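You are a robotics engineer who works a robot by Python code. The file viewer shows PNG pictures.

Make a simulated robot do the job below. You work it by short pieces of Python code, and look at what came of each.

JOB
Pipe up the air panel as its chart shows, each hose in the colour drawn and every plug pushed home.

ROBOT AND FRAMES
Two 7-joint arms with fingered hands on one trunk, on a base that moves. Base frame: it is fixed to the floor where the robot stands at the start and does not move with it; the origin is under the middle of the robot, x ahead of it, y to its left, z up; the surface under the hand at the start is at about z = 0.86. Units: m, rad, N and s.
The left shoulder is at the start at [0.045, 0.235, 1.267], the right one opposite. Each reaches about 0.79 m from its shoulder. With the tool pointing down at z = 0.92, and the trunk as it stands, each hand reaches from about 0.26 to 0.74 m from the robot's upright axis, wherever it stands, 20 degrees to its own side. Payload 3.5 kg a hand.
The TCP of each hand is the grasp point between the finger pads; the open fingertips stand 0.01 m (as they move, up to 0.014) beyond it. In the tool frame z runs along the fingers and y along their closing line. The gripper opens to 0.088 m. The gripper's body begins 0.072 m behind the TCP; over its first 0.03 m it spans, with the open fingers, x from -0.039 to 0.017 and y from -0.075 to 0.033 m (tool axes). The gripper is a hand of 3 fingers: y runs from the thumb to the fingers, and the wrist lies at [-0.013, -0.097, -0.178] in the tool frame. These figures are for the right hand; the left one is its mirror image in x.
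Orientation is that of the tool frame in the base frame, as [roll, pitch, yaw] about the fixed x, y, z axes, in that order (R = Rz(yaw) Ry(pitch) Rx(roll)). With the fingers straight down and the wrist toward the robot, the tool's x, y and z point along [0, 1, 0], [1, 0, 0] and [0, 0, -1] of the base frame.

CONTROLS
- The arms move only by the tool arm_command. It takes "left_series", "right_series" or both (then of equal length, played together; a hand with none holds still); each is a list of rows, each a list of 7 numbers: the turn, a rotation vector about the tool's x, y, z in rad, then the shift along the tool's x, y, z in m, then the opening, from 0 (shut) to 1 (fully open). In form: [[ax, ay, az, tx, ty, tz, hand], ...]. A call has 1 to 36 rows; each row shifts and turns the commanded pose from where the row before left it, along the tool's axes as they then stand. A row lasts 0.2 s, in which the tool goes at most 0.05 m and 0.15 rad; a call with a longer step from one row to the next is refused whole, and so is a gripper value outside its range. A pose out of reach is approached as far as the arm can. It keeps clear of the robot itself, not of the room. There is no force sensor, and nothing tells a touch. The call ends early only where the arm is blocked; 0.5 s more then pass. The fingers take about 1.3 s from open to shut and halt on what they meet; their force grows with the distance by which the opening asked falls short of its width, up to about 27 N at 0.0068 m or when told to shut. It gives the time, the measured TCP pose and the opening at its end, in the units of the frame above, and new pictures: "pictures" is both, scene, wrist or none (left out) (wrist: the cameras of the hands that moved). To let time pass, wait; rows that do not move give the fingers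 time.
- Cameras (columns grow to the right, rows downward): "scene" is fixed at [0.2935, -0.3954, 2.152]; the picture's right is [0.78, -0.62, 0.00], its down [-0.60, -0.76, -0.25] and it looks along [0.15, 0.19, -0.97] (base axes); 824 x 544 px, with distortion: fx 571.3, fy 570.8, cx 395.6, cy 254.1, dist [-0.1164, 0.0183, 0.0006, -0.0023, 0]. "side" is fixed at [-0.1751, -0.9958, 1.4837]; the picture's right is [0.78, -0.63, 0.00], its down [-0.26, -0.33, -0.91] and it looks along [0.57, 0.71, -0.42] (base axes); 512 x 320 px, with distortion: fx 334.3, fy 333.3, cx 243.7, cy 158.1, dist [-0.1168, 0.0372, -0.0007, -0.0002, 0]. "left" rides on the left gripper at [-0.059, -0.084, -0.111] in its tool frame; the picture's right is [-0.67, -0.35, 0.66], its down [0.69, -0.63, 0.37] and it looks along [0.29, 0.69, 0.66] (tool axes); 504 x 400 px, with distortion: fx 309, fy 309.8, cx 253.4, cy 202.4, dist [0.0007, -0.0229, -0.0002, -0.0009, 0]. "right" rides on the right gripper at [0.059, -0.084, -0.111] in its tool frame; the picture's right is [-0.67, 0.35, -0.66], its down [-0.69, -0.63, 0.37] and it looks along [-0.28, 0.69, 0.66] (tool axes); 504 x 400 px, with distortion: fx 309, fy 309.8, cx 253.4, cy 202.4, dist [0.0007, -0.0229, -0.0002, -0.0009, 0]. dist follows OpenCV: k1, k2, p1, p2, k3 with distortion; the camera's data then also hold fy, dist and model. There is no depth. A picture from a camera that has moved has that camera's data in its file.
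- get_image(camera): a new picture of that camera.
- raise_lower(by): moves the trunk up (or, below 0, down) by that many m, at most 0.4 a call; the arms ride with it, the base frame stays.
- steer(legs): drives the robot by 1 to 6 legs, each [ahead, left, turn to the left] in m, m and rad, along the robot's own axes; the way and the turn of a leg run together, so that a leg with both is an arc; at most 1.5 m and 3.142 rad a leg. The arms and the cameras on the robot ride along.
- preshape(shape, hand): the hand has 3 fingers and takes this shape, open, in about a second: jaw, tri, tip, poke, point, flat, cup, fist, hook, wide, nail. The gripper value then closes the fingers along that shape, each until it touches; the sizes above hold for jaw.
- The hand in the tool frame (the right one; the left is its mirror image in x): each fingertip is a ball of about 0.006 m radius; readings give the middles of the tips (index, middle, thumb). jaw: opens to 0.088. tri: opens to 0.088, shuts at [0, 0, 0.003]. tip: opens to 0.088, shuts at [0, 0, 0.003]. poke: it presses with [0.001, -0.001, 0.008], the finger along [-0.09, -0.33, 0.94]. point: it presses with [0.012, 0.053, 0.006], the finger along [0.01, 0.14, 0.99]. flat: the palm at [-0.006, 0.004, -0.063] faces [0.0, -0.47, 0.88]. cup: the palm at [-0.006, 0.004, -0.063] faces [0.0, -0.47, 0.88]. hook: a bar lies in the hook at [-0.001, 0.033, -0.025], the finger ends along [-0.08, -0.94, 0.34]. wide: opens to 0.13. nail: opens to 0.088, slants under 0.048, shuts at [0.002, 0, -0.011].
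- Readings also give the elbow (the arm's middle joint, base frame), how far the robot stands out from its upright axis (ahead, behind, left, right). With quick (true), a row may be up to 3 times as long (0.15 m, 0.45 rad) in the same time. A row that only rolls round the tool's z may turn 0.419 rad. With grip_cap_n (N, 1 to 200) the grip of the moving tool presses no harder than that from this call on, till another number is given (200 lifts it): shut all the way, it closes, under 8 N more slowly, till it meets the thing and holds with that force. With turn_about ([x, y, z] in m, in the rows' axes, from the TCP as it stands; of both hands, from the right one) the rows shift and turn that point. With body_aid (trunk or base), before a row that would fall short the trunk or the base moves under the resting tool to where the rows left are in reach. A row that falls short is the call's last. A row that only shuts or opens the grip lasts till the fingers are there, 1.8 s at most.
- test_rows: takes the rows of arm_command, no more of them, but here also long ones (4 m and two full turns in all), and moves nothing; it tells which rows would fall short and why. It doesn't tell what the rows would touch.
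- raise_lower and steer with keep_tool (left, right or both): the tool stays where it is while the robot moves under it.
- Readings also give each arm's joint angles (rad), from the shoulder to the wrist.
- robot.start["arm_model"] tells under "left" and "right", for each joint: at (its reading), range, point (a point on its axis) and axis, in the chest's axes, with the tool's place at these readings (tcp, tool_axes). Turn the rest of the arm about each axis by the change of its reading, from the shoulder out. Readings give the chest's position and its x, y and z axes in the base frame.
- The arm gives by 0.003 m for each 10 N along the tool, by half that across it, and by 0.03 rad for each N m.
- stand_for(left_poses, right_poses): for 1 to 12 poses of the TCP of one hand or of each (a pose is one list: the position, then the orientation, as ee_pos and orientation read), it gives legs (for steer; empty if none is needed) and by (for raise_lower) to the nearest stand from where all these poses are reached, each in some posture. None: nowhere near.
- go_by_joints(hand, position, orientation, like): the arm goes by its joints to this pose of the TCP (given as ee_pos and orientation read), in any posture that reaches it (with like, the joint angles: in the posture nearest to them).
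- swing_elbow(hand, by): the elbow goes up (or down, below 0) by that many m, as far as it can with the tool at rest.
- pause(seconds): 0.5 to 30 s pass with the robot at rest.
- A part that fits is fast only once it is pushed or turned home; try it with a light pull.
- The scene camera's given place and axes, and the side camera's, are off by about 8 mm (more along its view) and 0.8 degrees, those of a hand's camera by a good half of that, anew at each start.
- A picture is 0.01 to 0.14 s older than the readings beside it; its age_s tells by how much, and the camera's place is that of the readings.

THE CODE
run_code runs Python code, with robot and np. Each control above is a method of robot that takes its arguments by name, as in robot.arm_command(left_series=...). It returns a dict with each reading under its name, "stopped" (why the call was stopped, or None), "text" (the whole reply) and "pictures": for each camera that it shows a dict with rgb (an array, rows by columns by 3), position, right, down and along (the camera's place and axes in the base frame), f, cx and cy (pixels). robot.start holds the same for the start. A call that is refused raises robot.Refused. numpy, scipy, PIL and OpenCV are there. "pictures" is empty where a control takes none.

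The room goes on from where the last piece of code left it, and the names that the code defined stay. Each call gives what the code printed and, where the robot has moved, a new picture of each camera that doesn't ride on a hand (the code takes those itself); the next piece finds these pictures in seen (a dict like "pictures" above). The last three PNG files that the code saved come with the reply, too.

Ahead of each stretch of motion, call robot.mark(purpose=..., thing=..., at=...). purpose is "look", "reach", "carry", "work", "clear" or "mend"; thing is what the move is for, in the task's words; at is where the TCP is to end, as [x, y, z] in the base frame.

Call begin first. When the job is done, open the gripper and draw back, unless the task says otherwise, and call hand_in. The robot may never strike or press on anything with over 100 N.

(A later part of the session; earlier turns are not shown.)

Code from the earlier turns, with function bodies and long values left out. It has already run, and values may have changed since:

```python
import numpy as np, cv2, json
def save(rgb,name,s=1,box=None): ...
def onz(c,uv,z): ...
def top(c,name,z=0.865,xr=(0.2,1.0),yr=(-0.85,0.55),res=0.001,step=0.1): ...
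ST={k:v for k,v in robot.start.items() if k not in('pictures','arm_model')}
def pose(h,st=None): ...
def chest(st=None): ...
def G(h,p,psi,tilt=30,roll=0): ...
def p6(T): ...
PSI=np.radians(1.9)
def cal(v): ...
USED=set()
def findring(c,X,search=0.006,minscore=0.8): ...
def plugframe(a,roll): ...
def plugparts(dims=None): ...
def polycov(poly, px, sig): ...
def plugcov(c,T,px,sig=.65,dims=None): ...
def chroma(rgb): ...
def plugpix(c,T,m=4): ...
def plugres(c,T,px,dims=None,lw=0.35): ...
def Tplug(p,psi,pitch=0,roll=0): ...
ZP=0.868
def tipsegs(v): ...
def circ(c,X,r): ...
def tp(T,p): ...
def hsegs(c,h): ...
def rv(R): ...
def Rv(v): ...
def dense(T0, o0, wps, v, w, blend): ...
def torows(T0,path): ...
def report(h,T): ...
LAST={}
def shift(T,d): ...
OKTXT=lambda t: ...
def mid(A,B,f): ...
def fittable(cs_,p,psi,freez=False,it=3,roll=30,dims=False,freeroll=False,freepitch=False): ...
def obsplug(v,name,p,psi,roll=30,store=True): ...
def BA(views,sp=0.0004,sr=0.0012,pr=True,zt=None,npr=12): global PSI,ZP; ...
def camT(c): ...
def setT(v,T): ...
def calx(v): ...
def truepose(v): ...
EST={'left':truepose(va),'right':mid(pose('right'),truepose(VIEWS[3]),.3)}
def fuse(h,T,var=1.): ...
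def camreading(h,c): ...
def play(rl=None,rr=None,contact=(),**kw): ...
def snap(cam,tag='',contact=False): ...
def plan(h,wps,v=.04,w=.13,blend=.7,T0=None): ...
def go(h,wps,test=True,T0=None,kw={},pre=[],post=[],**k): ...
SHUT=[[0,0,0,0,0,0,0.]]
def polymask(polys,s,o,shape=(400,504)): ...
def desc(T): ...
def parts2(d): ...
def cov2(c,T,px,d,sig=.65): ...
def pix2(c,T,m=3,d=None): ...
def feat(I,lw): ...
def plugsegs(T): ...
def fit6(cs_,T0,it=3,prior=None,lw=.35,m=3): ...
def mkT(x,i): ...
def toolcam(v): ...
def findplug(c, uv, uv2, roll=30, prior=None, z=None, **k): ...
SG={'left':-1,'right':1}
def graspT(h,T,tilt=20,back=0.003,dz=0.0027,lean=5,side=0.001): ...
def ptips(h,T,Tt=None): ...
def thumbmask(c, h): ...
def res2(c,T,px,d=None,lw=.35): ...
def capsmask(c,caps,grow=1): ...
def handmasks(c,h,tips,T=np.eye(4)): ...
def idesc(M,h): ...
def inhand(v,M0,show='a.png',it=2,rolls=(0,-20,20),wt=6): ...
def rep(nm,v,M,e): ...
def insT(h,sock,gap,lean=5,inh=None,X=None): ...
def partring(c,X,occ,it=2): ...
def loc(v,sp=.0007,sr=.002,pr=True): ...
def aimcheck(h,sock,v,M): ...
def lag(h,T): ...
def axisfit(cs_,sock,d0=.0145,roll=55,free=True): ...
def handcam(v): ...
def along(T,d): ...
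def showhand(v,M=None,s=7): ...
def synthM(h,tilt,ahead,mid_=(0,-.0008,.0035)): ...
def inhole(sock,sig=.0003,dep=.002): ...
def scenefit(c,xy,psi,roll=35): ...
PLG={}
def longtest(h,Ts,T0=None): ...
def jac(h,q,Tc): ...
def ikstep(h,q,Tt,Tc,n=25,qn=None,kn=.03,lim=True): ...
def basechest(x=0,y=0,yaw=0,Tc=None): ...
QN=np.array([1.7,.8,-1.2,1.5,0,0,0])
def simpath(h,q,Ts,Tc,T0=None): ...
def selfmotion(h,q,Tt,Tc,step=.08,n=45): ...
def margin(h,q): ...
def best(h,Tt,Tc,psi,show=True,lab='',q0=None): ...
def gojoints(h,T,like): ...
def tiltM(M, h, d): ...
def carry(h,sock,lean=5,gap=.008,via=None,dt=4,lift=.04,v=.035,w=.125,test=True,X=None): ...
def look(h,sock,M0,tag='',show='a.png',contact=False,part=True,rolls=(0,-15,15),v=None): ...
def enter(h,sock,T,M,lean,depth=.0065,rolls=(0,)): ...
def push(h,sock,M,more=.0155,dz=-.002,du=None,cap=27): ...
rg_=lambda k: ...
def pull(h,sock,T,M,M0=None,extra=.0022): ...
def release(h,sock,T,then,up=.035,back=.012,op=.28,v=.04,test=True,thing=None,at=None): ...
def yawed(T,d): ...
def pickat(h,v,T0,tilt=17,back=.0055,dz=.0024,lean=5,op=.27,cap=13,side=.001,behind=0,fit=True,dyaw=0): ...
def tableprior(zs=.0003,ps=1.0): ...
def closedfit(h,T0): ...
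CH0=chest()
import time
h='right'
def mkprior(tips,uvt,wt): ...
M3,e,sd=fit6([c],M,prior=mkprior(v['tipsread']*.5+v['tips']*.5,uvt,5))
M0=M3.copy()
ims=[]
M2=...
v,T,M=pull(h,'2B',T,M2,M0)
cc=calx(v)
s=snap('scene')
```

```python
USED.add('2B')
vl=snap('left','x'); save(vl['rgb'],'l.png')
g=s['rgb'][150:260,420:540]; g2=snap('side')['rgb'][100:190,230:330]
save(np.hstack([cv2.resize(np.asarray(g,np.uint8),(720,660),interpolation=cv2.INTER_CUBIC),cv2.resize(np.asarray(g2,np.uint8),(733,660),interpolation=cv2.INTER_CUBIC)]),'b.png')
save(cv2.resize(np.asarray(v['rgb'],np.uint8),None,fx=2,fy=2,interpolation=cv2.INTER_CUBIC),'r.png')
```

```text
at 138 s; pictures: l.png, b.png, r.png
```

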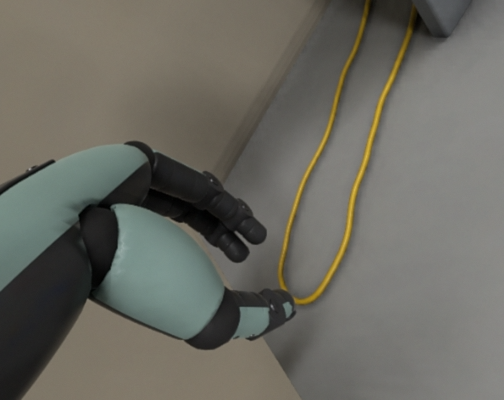

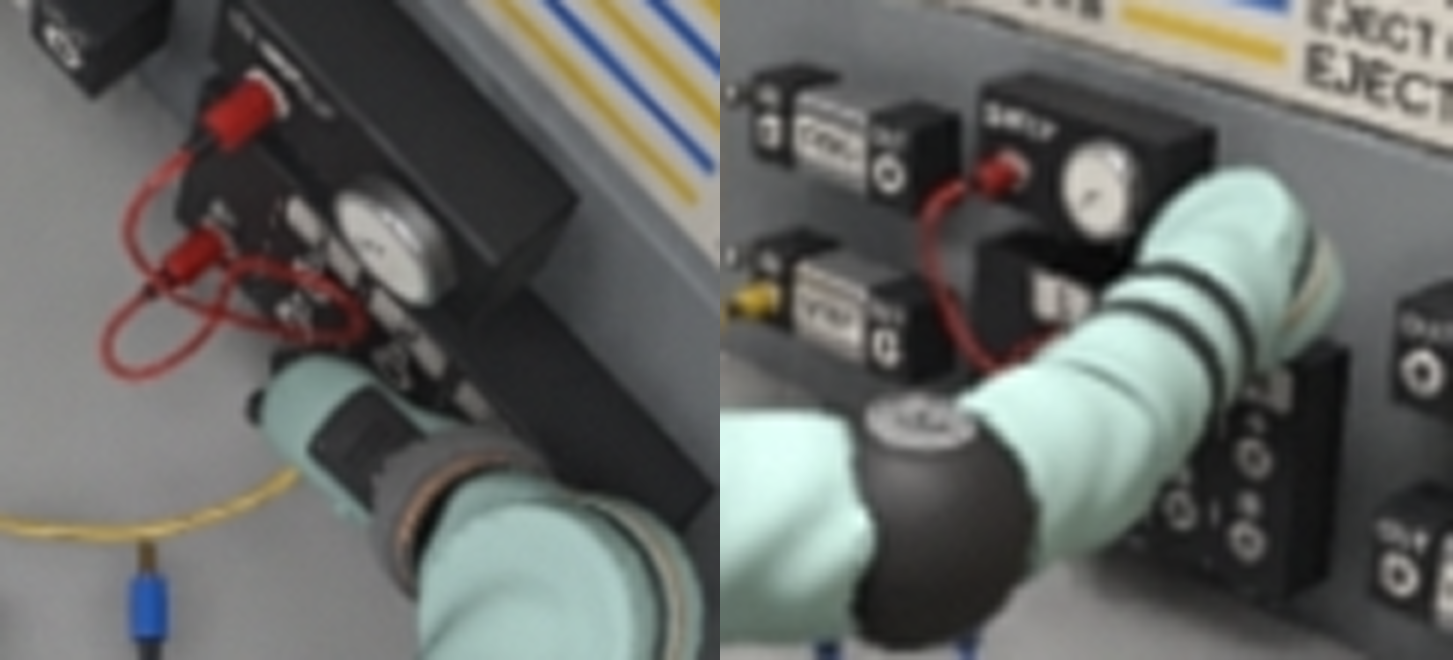

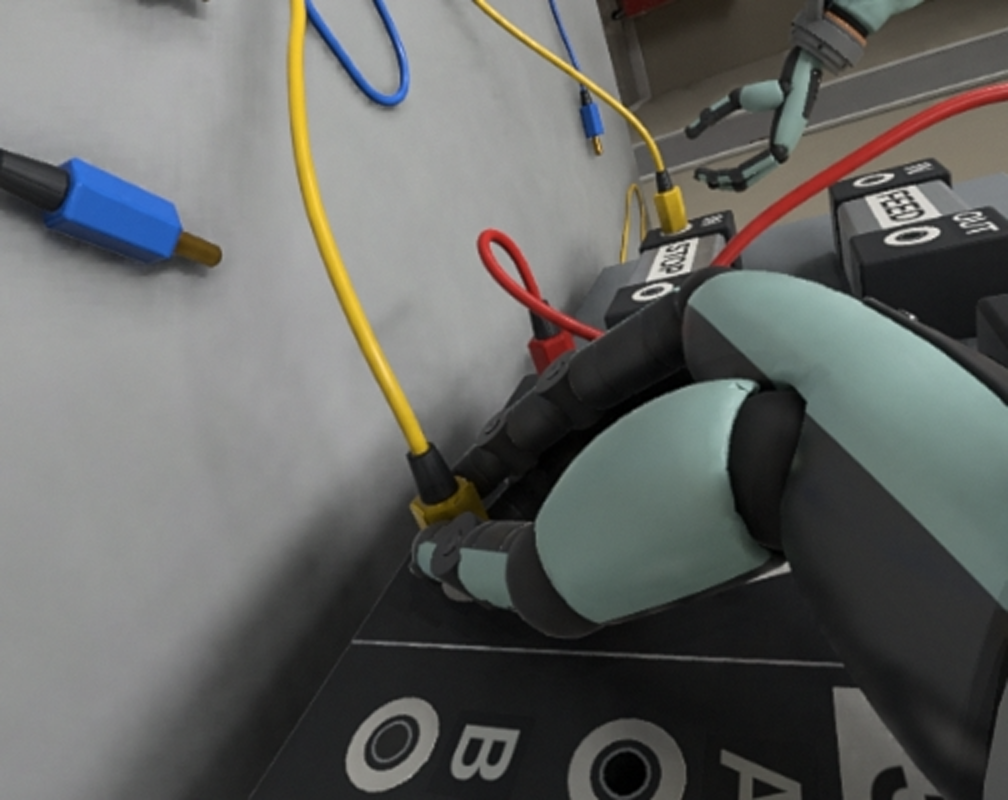

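```python
cs=cal(s)
for k,(xy,psi) in dict(bL1=((.603,.253),0),bL2=((.487,.065),45),bM1=((.270,-.120),-160),bM2=((.285,-.161),-160),bC1=((.574,-.190),52),bC2=((.514,-.151),62),yR2a=((.507,-.506),130),yR2b=((.472,-.531),130),bR2=((.288,-.425),92)).items():
    Tq,e=scenefit(cs,xy,psi); PLG[k]=Tq; print(k,desc(Tq),round(e,2))
for k in PLG: print(k,desc(PLG[k]))
print(QN)
```

```text
bL1 c [0.6014 0.2521 0.8685] yaw -3.0 pitch 0.0 roll 35.0 tip [0.6287 0.2507 0.8685] 0.34
bL2 c [0.4856 0.0605 0.8685] yaw 47.4 pitch 0.0 roll 35.0 tip [0.5041 0.0807 0.8685] 0.71
bM1 c [ 0.2701 -0.1197  0.8685] yaw -159.8 pitch 0.0 roll 35.0 tip [ 0.2445 -0.1291  0.8685] 0.39
bM2 c [ 0.2851 -0.1612  0.8685] yaw -160.1 pitch 0.0 roll 35.0 tip [ 0.2594 -0.1705  0.8685] 0.4
bC1 c [ 0.5747 -0.1899  0.8685] yaw 52.1 pitch 0.0 roll 35.0 tip [ 0.5915 -0.1683  0.8685] 0.61
bC2 c [ 0.5138 -0.1514  0.8685] yaw 62.3 pitch 0.0 roll 35.0 tip [ 0.5265 -0.1272  0.8685] 0.35
yR2a c [ 0.5108 -0.5079  0.8685] yaw 127.2 pitch 0.0 roll 35.0 tip [ 0.4943 -0.4861  0.8685] 0.46
yR2b c [ 0.4763 -0.5347  0.8685] yaw 128.2 pitch 0.0 roll 35.0 tip [ 0.4594 -0.5132  0.8685] 0.48
bR2 c [ 0.2895 -0.4236  0.8685] yaw 96.3 pitch 0.0 roll 35.0 tip [ 0.2865 -0.3965  0.8685] 0.5
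yL1 c [0.4206 0.0079 0.8688] yaw -116.7 pitch 0.0 roll 35.0 tip [ 0.4083 -0.0165  0.8688]
yL2 c [0.3824 0.027  0.8685] yaw -116.3 pitch 0.0 roll 7.0 tip [0.3703 0.0025 0.8685]
bM1 c [ 0.2701 -0.1197  0.8685] yaw -159.8 pitch 0.0 roll 35.0 tip [ 0.2445 -0.1291  0.8685]
bM2 c [ 0.2851 -0.1612  0.8685] yaw -160.1 pitch 0.0 roll 35.0 tip [ 0.2594 -0.1705  0.8685]
bC1 c [ 0.5747 -0.1899  0.8685] yaw 52.1 pitch 0.0 roll 35.0 tip [ 0.5915 -0.1683  0.8685]
bC2 c [ 0.5138 -0.1514  0.8685] yaw 62.3 pitch 0.0 roll 35.0 tip [ 0.5265 -0.1272  0.8685]
yR1a c [ 0.5266 -0.3926  0.8688] yaw 56.6 pitch 0.0 roll 35.0 tip [ 0.5416 -0.3698  0.8688]
yR1b c [ 0.4872 -0.3704  0.8688] yaw 63.2 pitch 0.0 roll 35.0 tip [ 0.4996 -0.346   0.8688]
bL1 c [0.6014 0.2521 0.8685] yaw -3.0 pitch 0.0 roll 35.0 tip [0.6287 0.2507 0.8685]
bL2 c [0.4856 0.0605 0.8685] yaw 47.4 pitch 0.0 roll 35.0 tip [0.5041 0.0807 0.8685]
yR2a c [ 0.5108 -0.5079  0.8685] yaw 127.2 pitch 0.0 roll 35.0 tip [ 0.4943 -0.4861  0.8685]
yR2b c [ 0.4763 -0.5347  0.8685] yaw 128.2 pitch 0.0 roll 35.0 tip [ 0.4594 -0.5132  0.8685]
bR2 c [ 0.2895 -0.4236  0.8685] yaw 96.3 pitch 0.0 roll 35.0 tip [ 0.2865 -0.3965  0.8685]
[ 1.7  0.8 -1.2  1.5  0.   0.   0. ]
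at 138 s; pictures: none, as the robot has not moved
```

```python
PLG['bR1']=Tplug(np.array([.333,-.421,ZP]),np.radians(94),0,np.radians(35))
CS=chest(robot.start); print(np.round(CS,3)); print(np.round(CH0,3))
def bestm(h,Tt,Tc,psi):
    o=[]
    k=psi if h=='left' else -psi
    for q0 in([1.7,.7,-1.3,1.5,2.,-1.7,np.clip(-.4+np.radians(k)*1.3,-2.5,3.2)],[1.2,1.0,-1.2,1.8,np.clip(1.5+np.radians(k)*.2,-2,2),-1.,np.clip(np.radians(k),-2.5,3.)]):
        m=best(h,Tt,Tc,psi,show=False,q0=np.array(q0))
        if m: o.append(m)
        if m and m[0]>.2: break
    return max(o,key=lambda t:t[0]) if o else None
def tab(h,items,stands):
    print(h,[s_[0] for s_ in stands])
    for k in items:
        if k in PLG: Tq=PLG[k]; psi=np.degrees(np.arctan2(Tq[1,0],Tq[0,0])); Tt=graspT(h,Tq,17,.0045,.0024,5)
        else: psi=PSI if abs(PSI)>.1 else np.degrees(PSI); Tt=insT(h,k,-.023,5,synthM(h,24,.0045))
        row=[]
        for nm,Tc in stands:
            m=bestm(h,Tt,Tc,psi); row.append('%5.2f'%m[0] if m else '  -  ')
        print('%5s'%k,' '.join(row))
stands=[('y%.2f'%y,basechest(0,y)) for y in(0,-.12,-.25,-.38)]+[('hi y%.2f'%y,basechest(0,y,0,CS)) for y in(0,-.12,-.25,-.38)]
t0=time.time()
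tab('right',['bM1','bM2','bC1','bC2','yR1a','yR1b','yR2a','yR2b','bR1','bR2','bL2','EI','EO','CI','CO','4B','1B','1A','SO','FO','FI'],stands); print(time.time()-t0)
```

```text
[[ 0.999  0.     0.049 -0.013]
 [ 0.     1.    -0.001 -0.   ]
 [-0.049  0.001  0.999  1.25 ]
 [ 0.     0.     0.     1.   ]]
[[ 0.977  0.     0.211  0.036]
 [-0.     1.     0.002  0.002]
 [-0.211 -0.002  0.977  1.092]
 [ 0.     0.     0.     1.   ]]
right ['y0.00', 'y-0.12', 'y-0.25', 'y-0.38', 'hi y0.00', 'hi y-0.12', 'hi y-0.25', 'hi y-0.38']
  bM1  0.09 -0.13 -0.34   -    0.01 -0.02 -0.26   -  
  bM2  0.12 -0.04 -0.26   -   -0.05  0.04 -0.14   -  
  bC1  0.16  0.34  0.57   -     -     -     -     -  
  bC2  0.09  0.26  0.50   -     -     -     -     -  
 yR1a -0.35 -0.06  0.17  0.34   -     -     -     -  
 yR1b -0.28 -0.07  0.14  0.31   -    0.46  0.62  0.16
 yR2a  0.04 -0.16 -0.29 -0.44   -     -     -     -  
 yR2b  0.12 -0.05 -0.18 -0.29   -     -     -     -  
  bR1 -0.07 -0.05  0.01  0.13  0.24  0.27  0.34  0.45
  bR2  0.03  0.04  0.08  0.19  0.30  0.34  0.40  0.48
  bL2  0.56  0.57   -     -    0.54   -     -     -  
   EI   -    0.58  0.90  0.99   -     -     -     -  
   EO  0.51  0.88  1.00  0.94   -     -     -     -  
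   CI   -    0.40  0.81  0.95   -     -    0.28  0.53
   CO  0.20  0.77  0.95  0.91   -    0.16  0.59  0.21
   4B  0.82  0.92  0.98  0.75   -     -     -     -  
   1B  0.91  0.98  0.75   -     -     -     -     -  
   1A  0.99  0.98  0.76   -    0.47  0.19   -     -  
   SO  0.98  0.75   -     -     -     -     -     -  
   FO  0.93  0.71   -     -    0.58   -     -     -  
   FI  0.79   -     -     -     -     -     -     -  
61.26270151138306
at 138 s; pictures: none, as the robot has not moved
```

```python
print(ST['stands out'])
stands=[('y%.2f'%y,basechest(0,y)) for y in(0,-.12,-.25,-.35,-.45,-.55,-.65)]
tab('left',['bM1','bM2','bC1','bC2','yR1a','yR1b','yR2a','yR2b','bR1','bR2','bL1','bL2','EI','EO','CI','CO','4B','3B','1B','1A','2A','4A','SO','FO','FI'],stands)
top(cs,'top.png',0.0,(-0.9,0.9),(-1.5,0.6),0.002,0.1)
```

```text
[0.715, 0.23, 0.537, 0.462]
left ['y0.00', 'y-0.12', 'y-0.25', 'y-0.35', 'y-0.45', 'y-0.55', 'y-0.65']
  bM1 -0.29 -0.11  0.08  0.18  0.11  0.19 -0.11
  bM2 -0.45 -0.19 -0.00  0.17  0.18  0.19  0.25
  bC1  0.44  0.86  0.66  0.55  0.57  0.70  0.94
  bC2  0.55  0.67  0.38  0.28  0.33  0.50  0.76
 yR1a   -    0.04  0.61  0.72  0.48  0.35  0.36
 yR1b   -    0.17  0.64  0.55  0.32  0.19  0.21
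 yR2a   -     -     -     -    0.38  0.40  0.35
 yR2b   -     -     -     -    0.30  0.36  0.28
  bR1   -     -    0.18  0.29  0.15 -0.12 -0.26
  bR2   -     -    0.11  0.20  0.06 -0.28 -0.45
  bL1  0.60  0.47   -     -     -     -     -  
  bL2  0.31  0.20  0.31  0.53  0.83  0.73  0.33
   EI   -     -     -    0.58  0.91  1.01  0.97
   EO   -     -    0.64  0.93  1.02  0.96  0.87
   CI   -     -     -    0.39  0.89  0.97  0.93
   CO   -     -    0.50  0.90  0.98  0.93  0.79
   4B   -    0.32  0.92  1.03  0.94  0.84  0.72
   3B   -    0.69  1.00  1.02  0.88  0.83  0.43
   1B  0.57  0.95  1.04  0.87  0.81  0.56   -  
   1A  0.57  0.94  1.03  0.95  0.87  0.55   -  
   2A   -    0.85  1.02  1.01  0.91  0.79   -  
   4A   -    0.31  0.92  1.02  0.99  0.90  0.72
   SO  0.99  1.03  0.86  0.86   -     -     -  
   FO  0.94  0.99  0.83  0.71   -     -     -  
   FI  0.99  0.86  0.71   -     -     -     -
at 138 s; pictures: top.png
```

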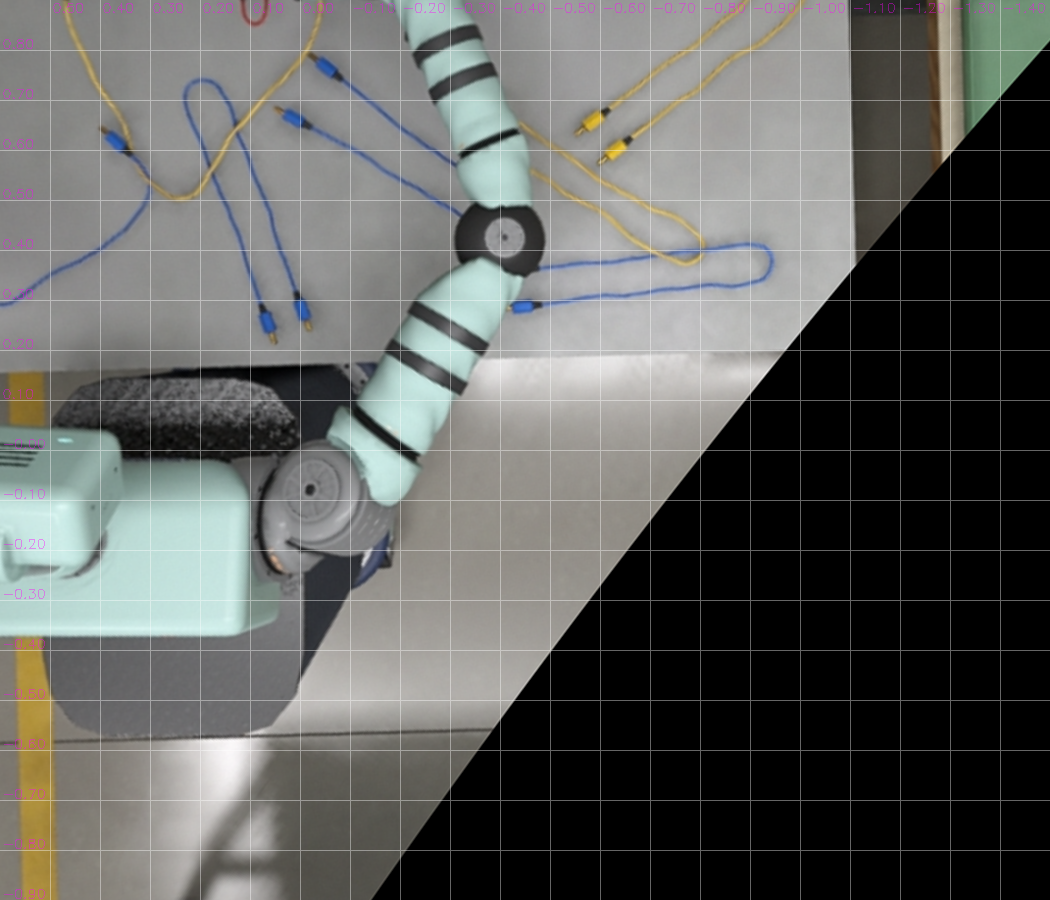

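```python
h='right'
Hov=G(h,[.50,-.225,.985],45,17,SG[h]*5)
def th(A):
    B=mid(A,Hov,.35); B[:3,3]=[.60,-.215,.985]; return [(B,.28),(Hov,.28)]
release(h,'2B',T,th,test='show')
release(h,'2B',T,th,thing='yellow hose plug (right of the panel)')
vl=snap('left','loop'); save(cv2.resize(np.asarray(vl['rgb'],np.uint8),None,fx=2,fy=2,interpolation=cv2.INTER_CUBIC),'l.png')
vr=snap('right','x'); save(vr['rgb'],'r.png')
```

```text
10 right hand would fall short: row 9, 10 (row 9: joint 5 at its end (1 is at the shoulder); short by 0.003 m and 0.017 rad; another posture of the arm reaches the last pose; with body_aid the robot looks for a place from which the rows are in reach)
right fingertips at the last pose, as now bent (base frame): [[0.489, -0.22, 0.981], [0.501, -0.214, 0.985], [0.505, -0.233, 0.981]]
Traceback (most recent call last):
  File "code101", line 6, in <module>
    release(h,'2B',T,th,thing='yellow hose plug (right of the panel)')
    ~~~~~~~^^^^^^^^^^^^^^^^^^^^^^^^^^^^^^^^^^^^^^^^^^^^^^^^^^^^^^^^^^^
  File "code75", line 11, in release
    assert OKTXT(t),t
           ~~~~~^^^
AssertionError: right hand would fall short: row 9, 10 (row 9: joint 5 at its end (1 is at the shoulder); short by 0.003 m and 0.017 rad; another posture of the arm reaches the last pose; with body_aid the robot looks for a place from which the rows are in reach)
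right fingertips at the last pose, as now bent (base frame): [[0.489, -0.22, 0.981], [0.501, -0.214, 0.985], [0.505, -0.233, 0.981]]
at 138 s; pictures: scene, side
```

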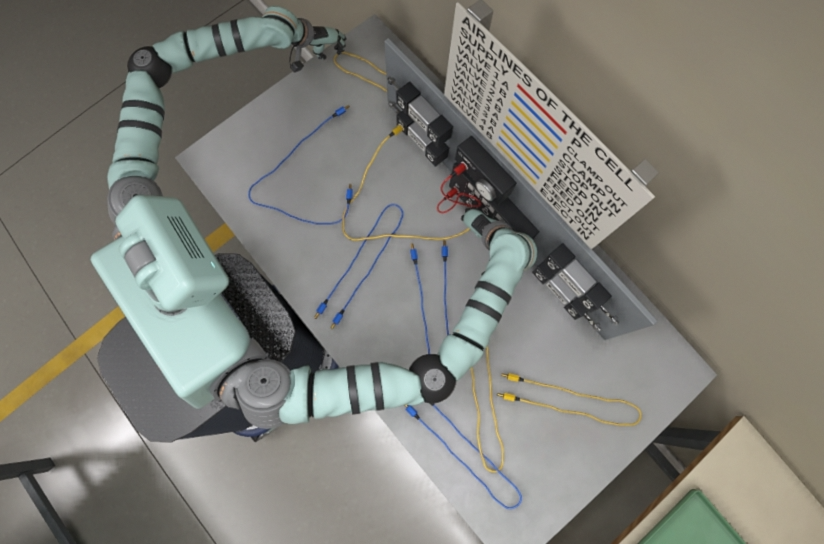

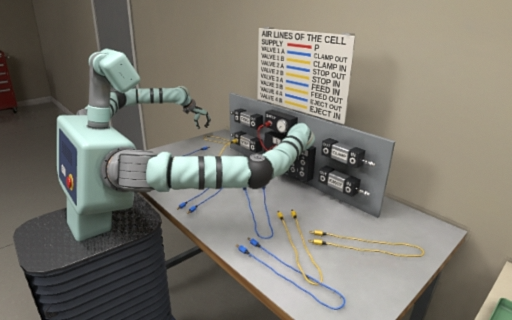

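```python
for k,yb in[('yR1a',-.27),('yR1a',-.32),('yR1b',-.27),('bC1',-.2),('bC1',-.25),('bC2',-.2),('bR1',-.43),('bR2',-.43),('bL2',-.12),('bL2',-.2)]:
    Tq=PLG[k]; psi=np.degrees(np.arctan2(Tq[1,0],Tq[0,0])); Tt=graspT(h,Tq,17,.0045,.0024,5)
    q0=np.array([1.7,.7,-1.3,1.5,2.,-1.7,np.clip(-.4-np.radians(psi)*1.3,-2.5,3.2)])
    o=[(margin(h,q),q,e) for q,e in selfmotion(h,q0,Tt,basechest(0,yb)) if q[5]<0]
    o=sorted([t for t in o if t[0]>-.1],key=lambda t:t[2][2])
    print(k,yb,[(round(float(t[2][2]),2),round(float(t[0]),2)) for t in o[::3]], np.round(max(o,key=lambda t:t[0])[1],2) if o else None)
for k,yb in[('1B',-.27),('1B',-.32),('1A',-.27),('2A',-.27),('2A',-.2)]:
    best(h,insT(h,k,-.023,8,synthM(h,26,.0045)),basechest(0,yb),0,lab=k+str(yb))
```

```text
yR1a -0.27 [(0.93, -0.05), (0.94, 0.11), (0.95, 0.19), (0.96, 0.22), (0.97, 0.23), (0.99, 0.21), (1.01, 0.17), (1.03, 0.12), (1.06, 0.06), (1.07, 0.01), (1.09, -0.07)] [ 1.14  0.64 -0.51  1.28  2.63 -2.34 -0.98]
yR1a -0.32 [(0.93, -0.07), (0.93, 0.09), (0.94, 0.25), (0.95, 0.33), (0.96, 0.33), (0.98, 0.3), (1.0, 0.27), (1.02, 0.21), (1.04, 0.15), (1.07, 0.07), (1.08, 0.01), (1.1, -0.08)] [ 1.15  0.47 -0.42  1.26  2.53 -2.4  -0.88]
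yR1b -0.27 [(0.92, -0.1), (0.92, 0.02), (0.93, 0.1), (0.94, 0.16), (0.96, 0.19), (0.98, 0.19), (1.0, 0.18), (1.02, 0.15), (1.05, 0.1), (1.07, 0.05), (1.09, 0.0), (1.11, -0.07)] [ 1.13  0.68 -0.62  1.44  2.67 -2.25 -1.02]
bC1 -0.2 [(0.97, 0.17), (0.98, 0.08), (0.98, -0.03), (0.98, 0.36), (0.98, 0.49), (0.99, 0.61), (1.0, 0.54), (1.01, 0.44), (1.03, 0.34), (1.04, 0.23), (1.06, 0.11), (1.07, 0.03)] [ 1.36  0.23 -0.38  0.82  2.23 -2.25 -1.07]
bC1 -0.25 [(1.0, 0.33), (1.0, 0.37), (1.0, 0.28), (1.0, 0.43), (1.01, 0.23), (1.01, 0.48), (1.01, 0.5), (1.01, 0.16), (1.02, 0.56), (1.02, 0.13), (1.03, 0.12), (1.03, 0.48), (1.03, 0.1), (1.04, 0.35), (1.05, 0.22), (1.06, 0.13), (1.07, -0.01)] [ 1.49  0.17 -0.57  0.65  2.26 -2.04 -1.22]
bC2 -0.2 [(0.94, -0.08), (0.94, 0.08), (0.95, 0.25), (0.96, 0.41), (0.97, 0.51), (0.98, 0.46), (1.0, 0.4), (1.02, 0.32), (1.04, 0.23), (1.06, 0.13), (1.07, 0.06), (1.09, -0.05)] [ 1.29  0.2  -0.48  1.06  2.35 -2.3  -0.95]
bR1 -0.43 [(0.9, -0.1), (0.91, -0.0), (0.93, 0.08), (0.94, 0.13), (0.97, 0.16), (0.99, 0.18), (1.02, 0.17), (1.05, 0.15), (1.08, 0.11), (1.1, 0.06), (1.12, 0.02), (1.15, -0.06)] [ 1.33  0.57 -1.05  1.79  2.68 -1.97 -1.17]
bR2 -0.43 [(0.89, -0.1), (0.9, 0.01), (0.91, 0.09), (0.93, 0.15), (0.95, 0.2), (0.97, 0.22), (1.0, 0.23), (1.03, 0.22), (1.06, 0.2), (1.09, 0.15), (1.11, 0.12), (1.14, 0.05), (1.17, -0.03)] [ 1.34  0.59 -1.1   1.95  2.63 -1.85 -1.16]
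bL2 -0.12 [(0.95, 0.09), (0.95, 0.15), (0.95, -0.0), (0.95, 0.23), (0.96, -0.08), (0.97, 0.34), (0.98, 0.42), (0.99, 0.48), (1.01, 0.54), (1.03, 0.54), (1.05, 0.46), (1.07, 0.33), (1.08, 0.18), (1.1, 0.03)] [ 1.54  0.17 -1.04  1.03  2.28 -1.44 -1.08]
bL2 -0.2 [(1.05, 0.01), (1.05, -0.01), (1.05, 0.04), (1.05, -0.04), (1.05, 0.07), (1.05, -0.06), (1.05, 0.1), (1.05, -0.09), (1.05, 0.13), (1.05, 0.14), (1.06, 0.17), (1.06, 0.19), (1.06, 0.2), (1.07, 0.21), (1.07, 0.04)] [ 1.8  -0.19 -1.25  0.36  2.65 -1.43 -1.36]
1B-0.27 right margin 0.73 [ 1.73  0.33 -1.29  0.84  2.09 -0.8  -0.83] elbow [ 0.4  -0.47  1.09] ok elbow z 1.00..1.14
1B-0.32 right margin 0.48 [ 1.83  0.11 -1.41  0.52  2.34 -0.79 -0.98] elbow [ 0.38 -0.45  1.1 ] ok elbow z 1.04..1.11
1A-0.27 right margin 0.75 [ 1.79  0.35 -1.23  0.84  2.1  -0.89 -0.76] elbow [ 0.4  -0.47  1.11] ok elbow z 1.02..1.17
2A-0.27 right margin 0.86 [ 1.68  0.46 -1.07  0.99  1.97 -0.99 -0.7 ] elbow [ 0.4  -0.51  1.09] ok elbow z 1.00..1.18
2A-0.2 right margin 0.97 [ 1.51  0.58 -0.83  1.15  1.89 -1.17 -0.68] elbow [ 0.39 -0.49  1.06] ok elbow z 1.00..1.18
at 138 s; pictures: none, as the robot has not moved
```

```python
Hov=G(h,[.50,-.225,.985],25,17,SG[h]*5)
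release(h,'2B',T,th,thing='yellow hose plug (right of the panel)')
vl=snap('left','loop'); save(cv2.resize(np.asarray(vl['rgb'],np.uint8),None,fx=2,fy=2,interpolation=cv2.INTER_CUBIC),'l.png')
vr=snap('right','x'); save(vr['rgb'],'r.png')
```

```text
right at [ 0.4977 -0.2255  0.9866] err mm [-2.3 -0.5  1.6] mrad [-3.3  1.3  0.1] open 0.0261 
  q [1.353, 1.403, -0.96, 1.707, 2.789, -1.515, -1.1] elbow [0.2565, -0.4871, 1.127] chest [0.0355, 0.0004, 1.0954]
at 142 s; pictures: scene, side, l.png, r.png
```

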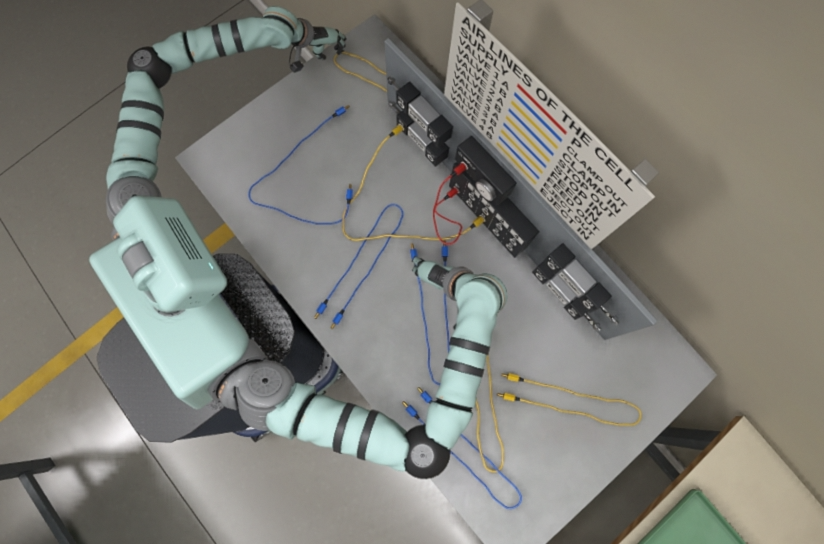

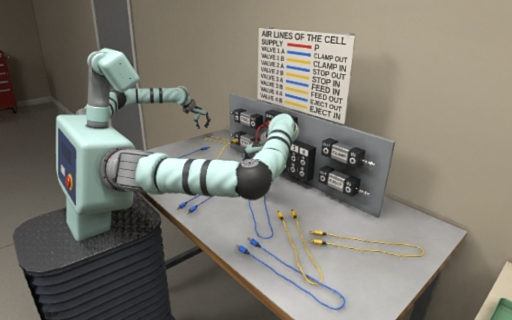

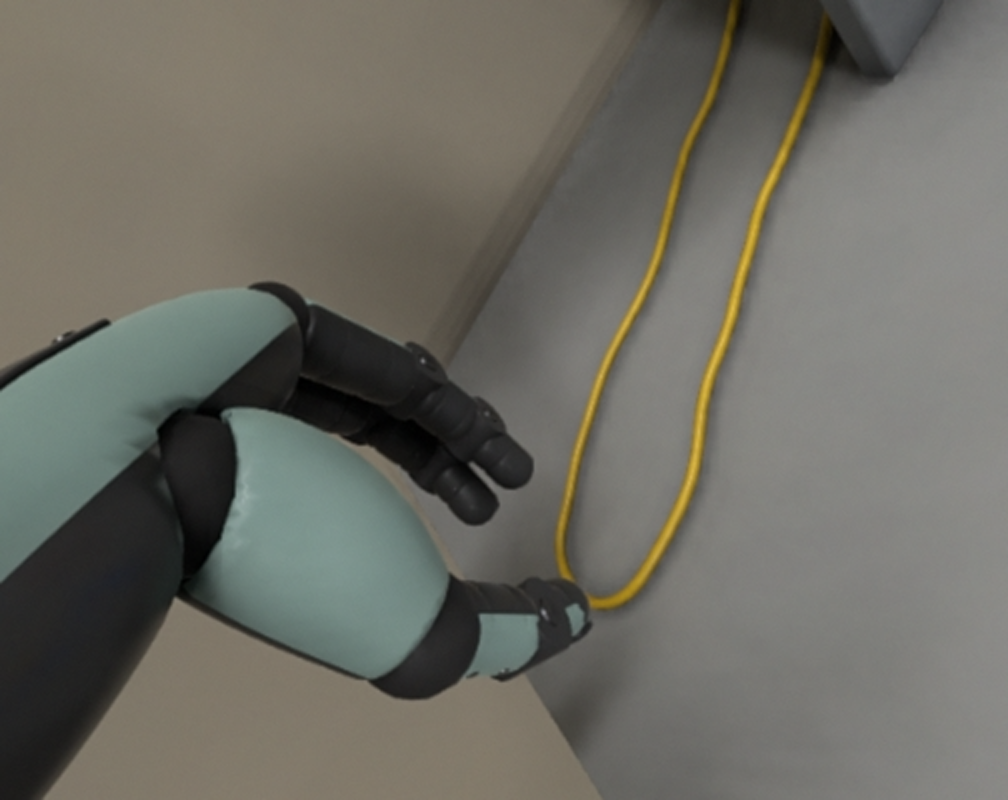

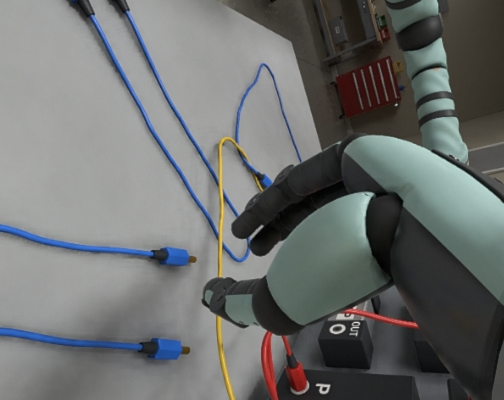

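```python
h='left'
cl=calx(vl)
pts=np.array([[825,30],[800,120],[765,200],[738,290],[708,380],[698,450],[683,510],[660,555],[635,592],[605,604],[570,580],[562,540],[578,450],[610,360],[660,250],[735,10],[893,76]])/2-.25
print(np.round(onz(cl,pts,0.8633),4))
print(np.round(p6(EST[h]),3),ST['left_joint angles'],ST['left_elbow'])
top(cl,'top.png',0.8633,(0.6,0.85),(0.15,0.45),0.0004,0.02)
```

```text
[[0.7468 0.1826 0.8633]
 [0.7324 0.2171 0.8633]
 [0.725  0.2471 0.8633]
 [0.7121 0.2787 0.8633]
 [0.7008 0.3095 0.8633]
 [0.6879 0.3301 0.8633]
 [0.6794 0.3482 0.8633]
 [0.6766 0.364  0.8633]
 [0.676  0.3787 0.8633]
 [0.6825 0.3895 0.8633]
 [0.7001 0.3943 0.8633]
 [0.7137 0.3868 0.8633]
 [0.7329 0.3577 0.8633]
 [0.7458 0.3224 0.8633]
 [0.7567 0.276  0.8633]
 [0.8    0.1722 0.8633]
 [0.7089 0.1992 0.8633]]
[ 0.663  0.364  0.934  3.091 -0.087  1.367] [1.428, 1.318, -1.175, 1.405, 1.656, -1.009, 0.546] [0.2828, 0.471, 1.1198]
at 142 s; pictures: top.png
```

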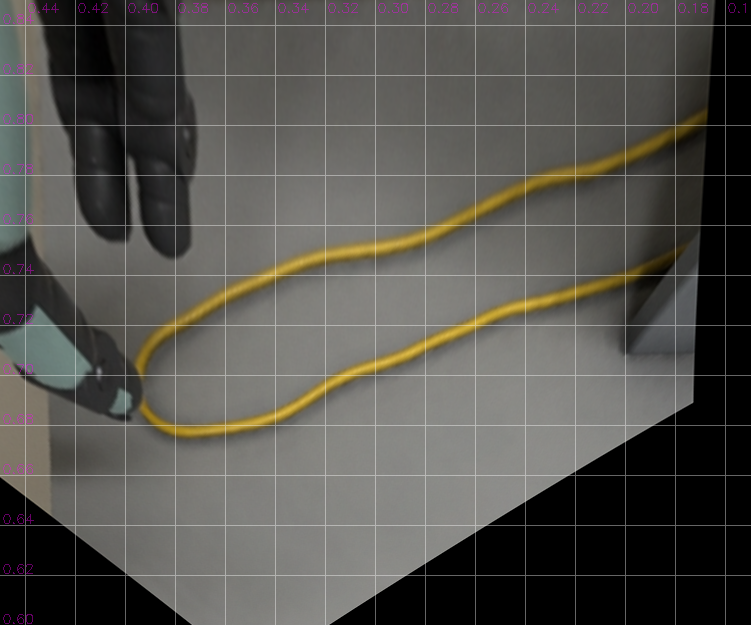

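```python
Tp=G(h,[.6775,.362,.8694],92,0,0)
W1=G(h,[.672,.385,.95],88,0,0); W2=G(h,[.655,.41,1.07],80,0,0); W3=G(h,[.50,.385,1.04],60,0,0); W4=G(h,[.36,.36,.94],45,0,0); W5=G(h,[.285,.345,.878],40,0,0)
print(longtest(h,[Tp,W1,W2,W3,W4,W5]))
for q,e,el in simpath(h,np.array(ST['left_joint angles']),[Tp,W1,W2,W3,W4,W5],chest()): print(np.round(q,2),round(e,4),np.round(el,3))
print(SHUT)
```

```text
every row is in reach
[ 1.4   1.18 -1.26  1.27  1.53 -0.97  0.84] 0.0 [0.308 0.451 1.093]
[ 1.5   1.28 -1.21  1.26  1.76 -1.11  0.65] 0.0 [0.295 0.462 1.127]
[ 1.68  1.34 -1.13  1.12  2.06 -1.41  0.41] 0.0 [0.286 0.461 1.17 ]
[ 1.46  1.85 -1.09  1.82  2.32 -1.17  0.14] 0.0 [0.147 0.521 1.19 ]
[ 1.4   2.23 -1.45  2.32  2.39 -0.74 -0.48] 0.0 [0.041 0.511 1.216]
[ 1.35  2.34 -1.73  2.5   2.29 -0.51 -0.81] 0.0 [0.009 0.501 1.221]
[[0, 0, 0, 0, 0, 0, 0.0]]
at 142 s; pictures: scene, side
```

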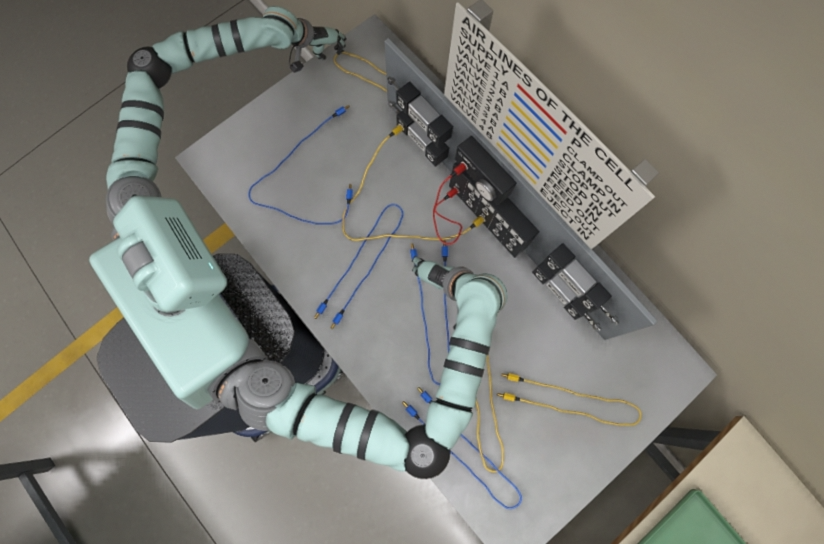

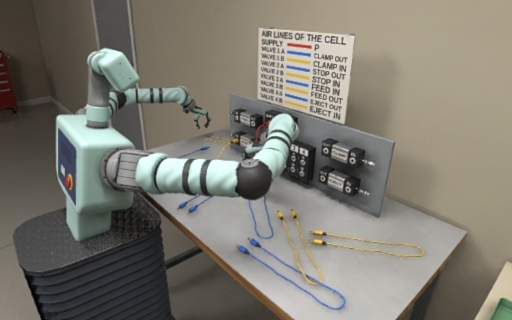

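```python
LAST['thing']='yellow hose behind the panel'
robot.mark(purpose='reach',thing=LAST['thing'],at=list(Tp[:3,3]))
r=go(h,[(shift(Tp,[0,0,.02]),.2),(Tp,.2,.4)],v=.025,blend=.4,kw=dict(contact=(h,)))
play(rl=SHUT,contact=(h,),grip_cap_n=8)
print(ST['left_opening'],ST['left_fingertips'],np.round(pose(h)[:3,3],4))
vl=snap('left','pinch',True); save(cv2.resize(np.asarray(vl['rgb'],np.uint8),None,fx=2,fy=2,interpolation=cv2.INTER_CUBIC),'l.png')
```

```text
left at [0.6781 0.3637 0.8691] err mm [ 0.6  1.7 -0.3] mrad [ 0.9  1.6 -0.7] open 0.0173 
  q [1.381, 1.194, -1.229, 1.283, 1.529, -0.99, 0.836] elbow [0.3003, 0.451, 1.0948] chest [0.0357, 0.0003, 1.0954]
0.0 [[-0.0052, 0.0045, 0.0044], [0.0092, 0.0039, 0.0029], [0.0, -0.006, 0.0027]] [0.6782 0.3625 0.8708]
at 144 s; pictures: scene, side, l.png
```

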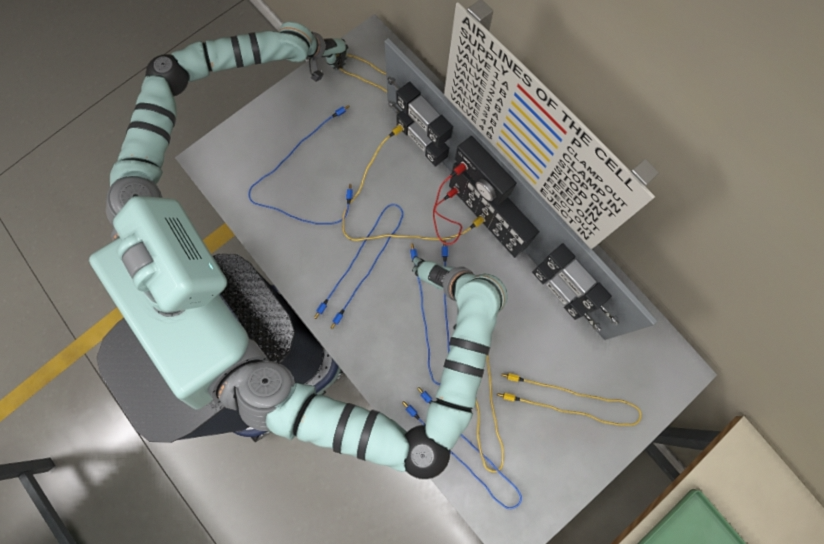

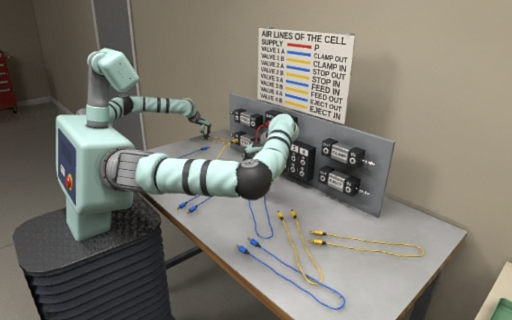

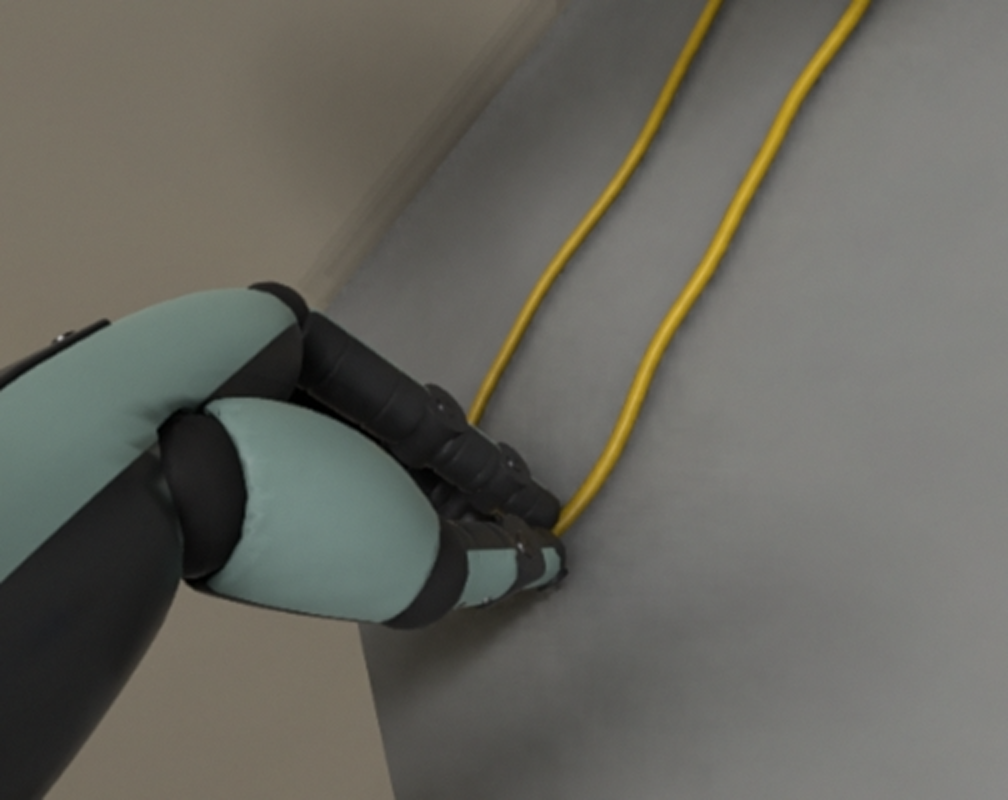

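```python
robot.mark(purpose='carry',thing=LAST['thing'],at=list(W5[:3,3]))
r=go(h,[(mid(Tp,W1,.35),0)],v=.01)
print(ST['left_opening'],ST['left_fingertips'])
vl=snap('left','pinch',True); save(cv2.resize(np.asarray(vl['rgb'],np.uint8),None,fx=2,fy=2,interpolation=cv2.INTER_CUBIC),'l.png')
```

```text
left at [0.6756 0.3718 0.8974] err mm [ 0.02  1.75 -0.21] mrad [-2.  -1.6 -0.3] open 0.0 
  q [1.405, 1.23, -1.197, 1.286, 1.606, -1.028, 0.764] elbow [0.3005, 0.4592, 1.1048] chest [0.0357, 0.0003, 1.0954]
0.0 [[-0.0049, 0.0012, 0.0037], [0.0088, 0.0014, 0.0026], [0.0012, 0.0009, 0.0018]]
at 146 s; pictures: scene, side, l.png
```

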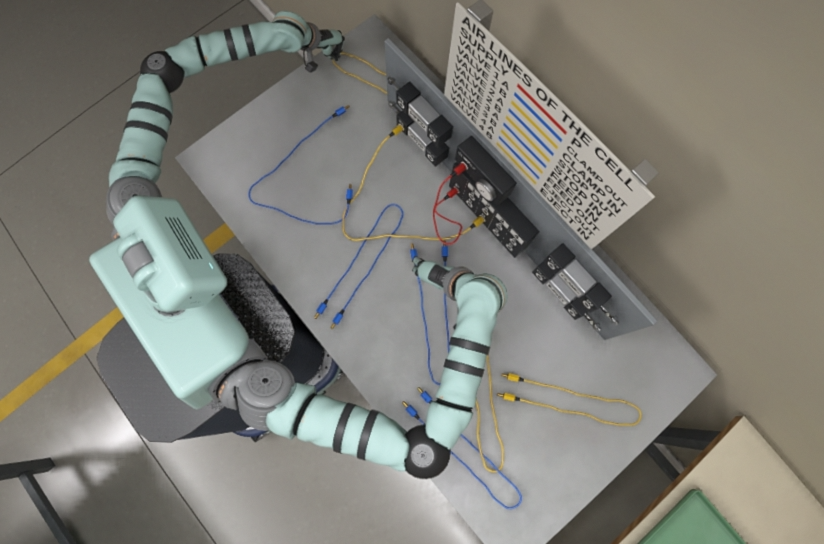

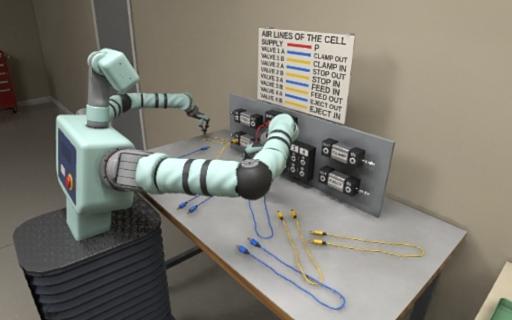

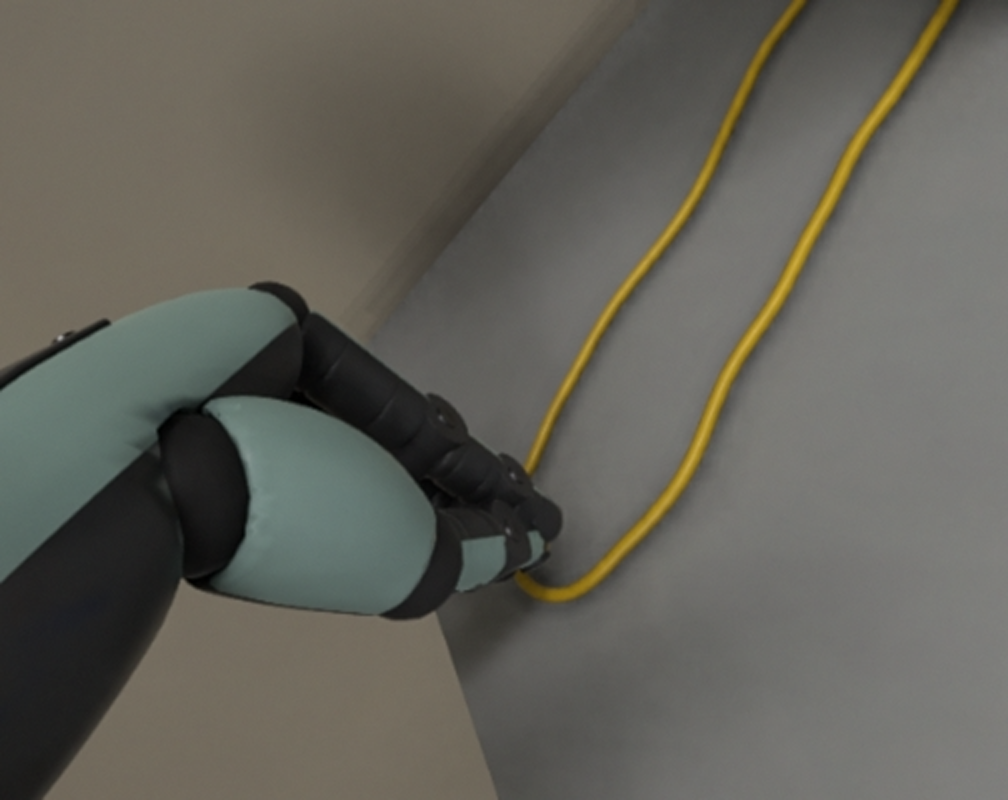

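```python
cl=calx(vl); print(np.round(onz(cl,np.array([[720,390],[690,465],[650,525],[590,580],[555,597],[525,582],[540,450],[600,330]])/2-.25,0.8633),4))
zc=.8703
D0=G(h,[.700,.367,zc],88,0,0); D1=G(h,[.672,.386,zc],85,0,0); D2=G(h,[.60,.397,zc],78,0,0); D3=G(h,[.42,.39,zc],60,0,0); D4=G(h,[.275,.372,zc],45,0,0)
print(longtest(h,[shift(D0,[0,0,.02]),D0,D1,D2,D3,D4]))
robot.mark(purpose='mend',thing=LAST['thing'],at=list(D0[:3,3]))
r=go(h,[(shift(D0,[0,0,.018]),0),(D0,0,.5)],v=.016,blend=.4,kw=dict(contact=(h,)))
robot.mark(purpose='carry',thing=LAST['thing'],at=list(D4[:3,3]))
r=go(h,[(D1,0),(D2,0)],v=.018,kw=dict(contact=(h,)))
vl=snap('left','drag',True); save(cv2.resize(np.asarray(vl['rgb'],np.uint8),None,fx=2,fy=2,interpolation=cv2.INTER_CUBIC),'l.png'); print(np.round(vl['Tcam'][:3,3],4),ST['left_fingertips'])
```

```text
[[0.6907 0.3179 0.8633]
 [0.6799 0.3362 0.8633]
 [0.6743 0.354  0.8633]
 [0.6735 0.3765 0.8633]
 [0.6764 0.3884 0.8633]
 [0.6865 0.3952 0.8633]
 [0.7192 0.3707 0.8633]
 [0.7381 0.332  0.8633]]
every row is in reach
left at [0.7018 0.3684 0.8696] err mm [ 1.8  1.4 -0.7] mrad [-2.8  4.7  5.1] open 0.0 
  q [1.384, 1.107, -1.178, 1.094, 1.635, -0.981, 0.595] elbow [0.3202, 0.434, 1.0856] chest [0.0359, 0.0003, 1.0954]
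left at [0.5998 0.3968 0.871 ] err mm [-0.2 -0.2  0.7] mrad [ 4.7  2.7 -2.3] open 0.0 
  q [1.211, 1.473, -1.152, 1.559, 1.714, -0.841, 0.454] elbow [0.2323, 0.5029, 1.1117] chest [0.0357, 0.0007, 1.0956]
[0.5997 0.3972 0.8711] [[-0.0058, -0.0007, 0.0015], [0.009, 0.0014, 0.0027], [0.0, 0.0016, 0.0014]]
at 151 s; pictures: scene, side, l.png
```

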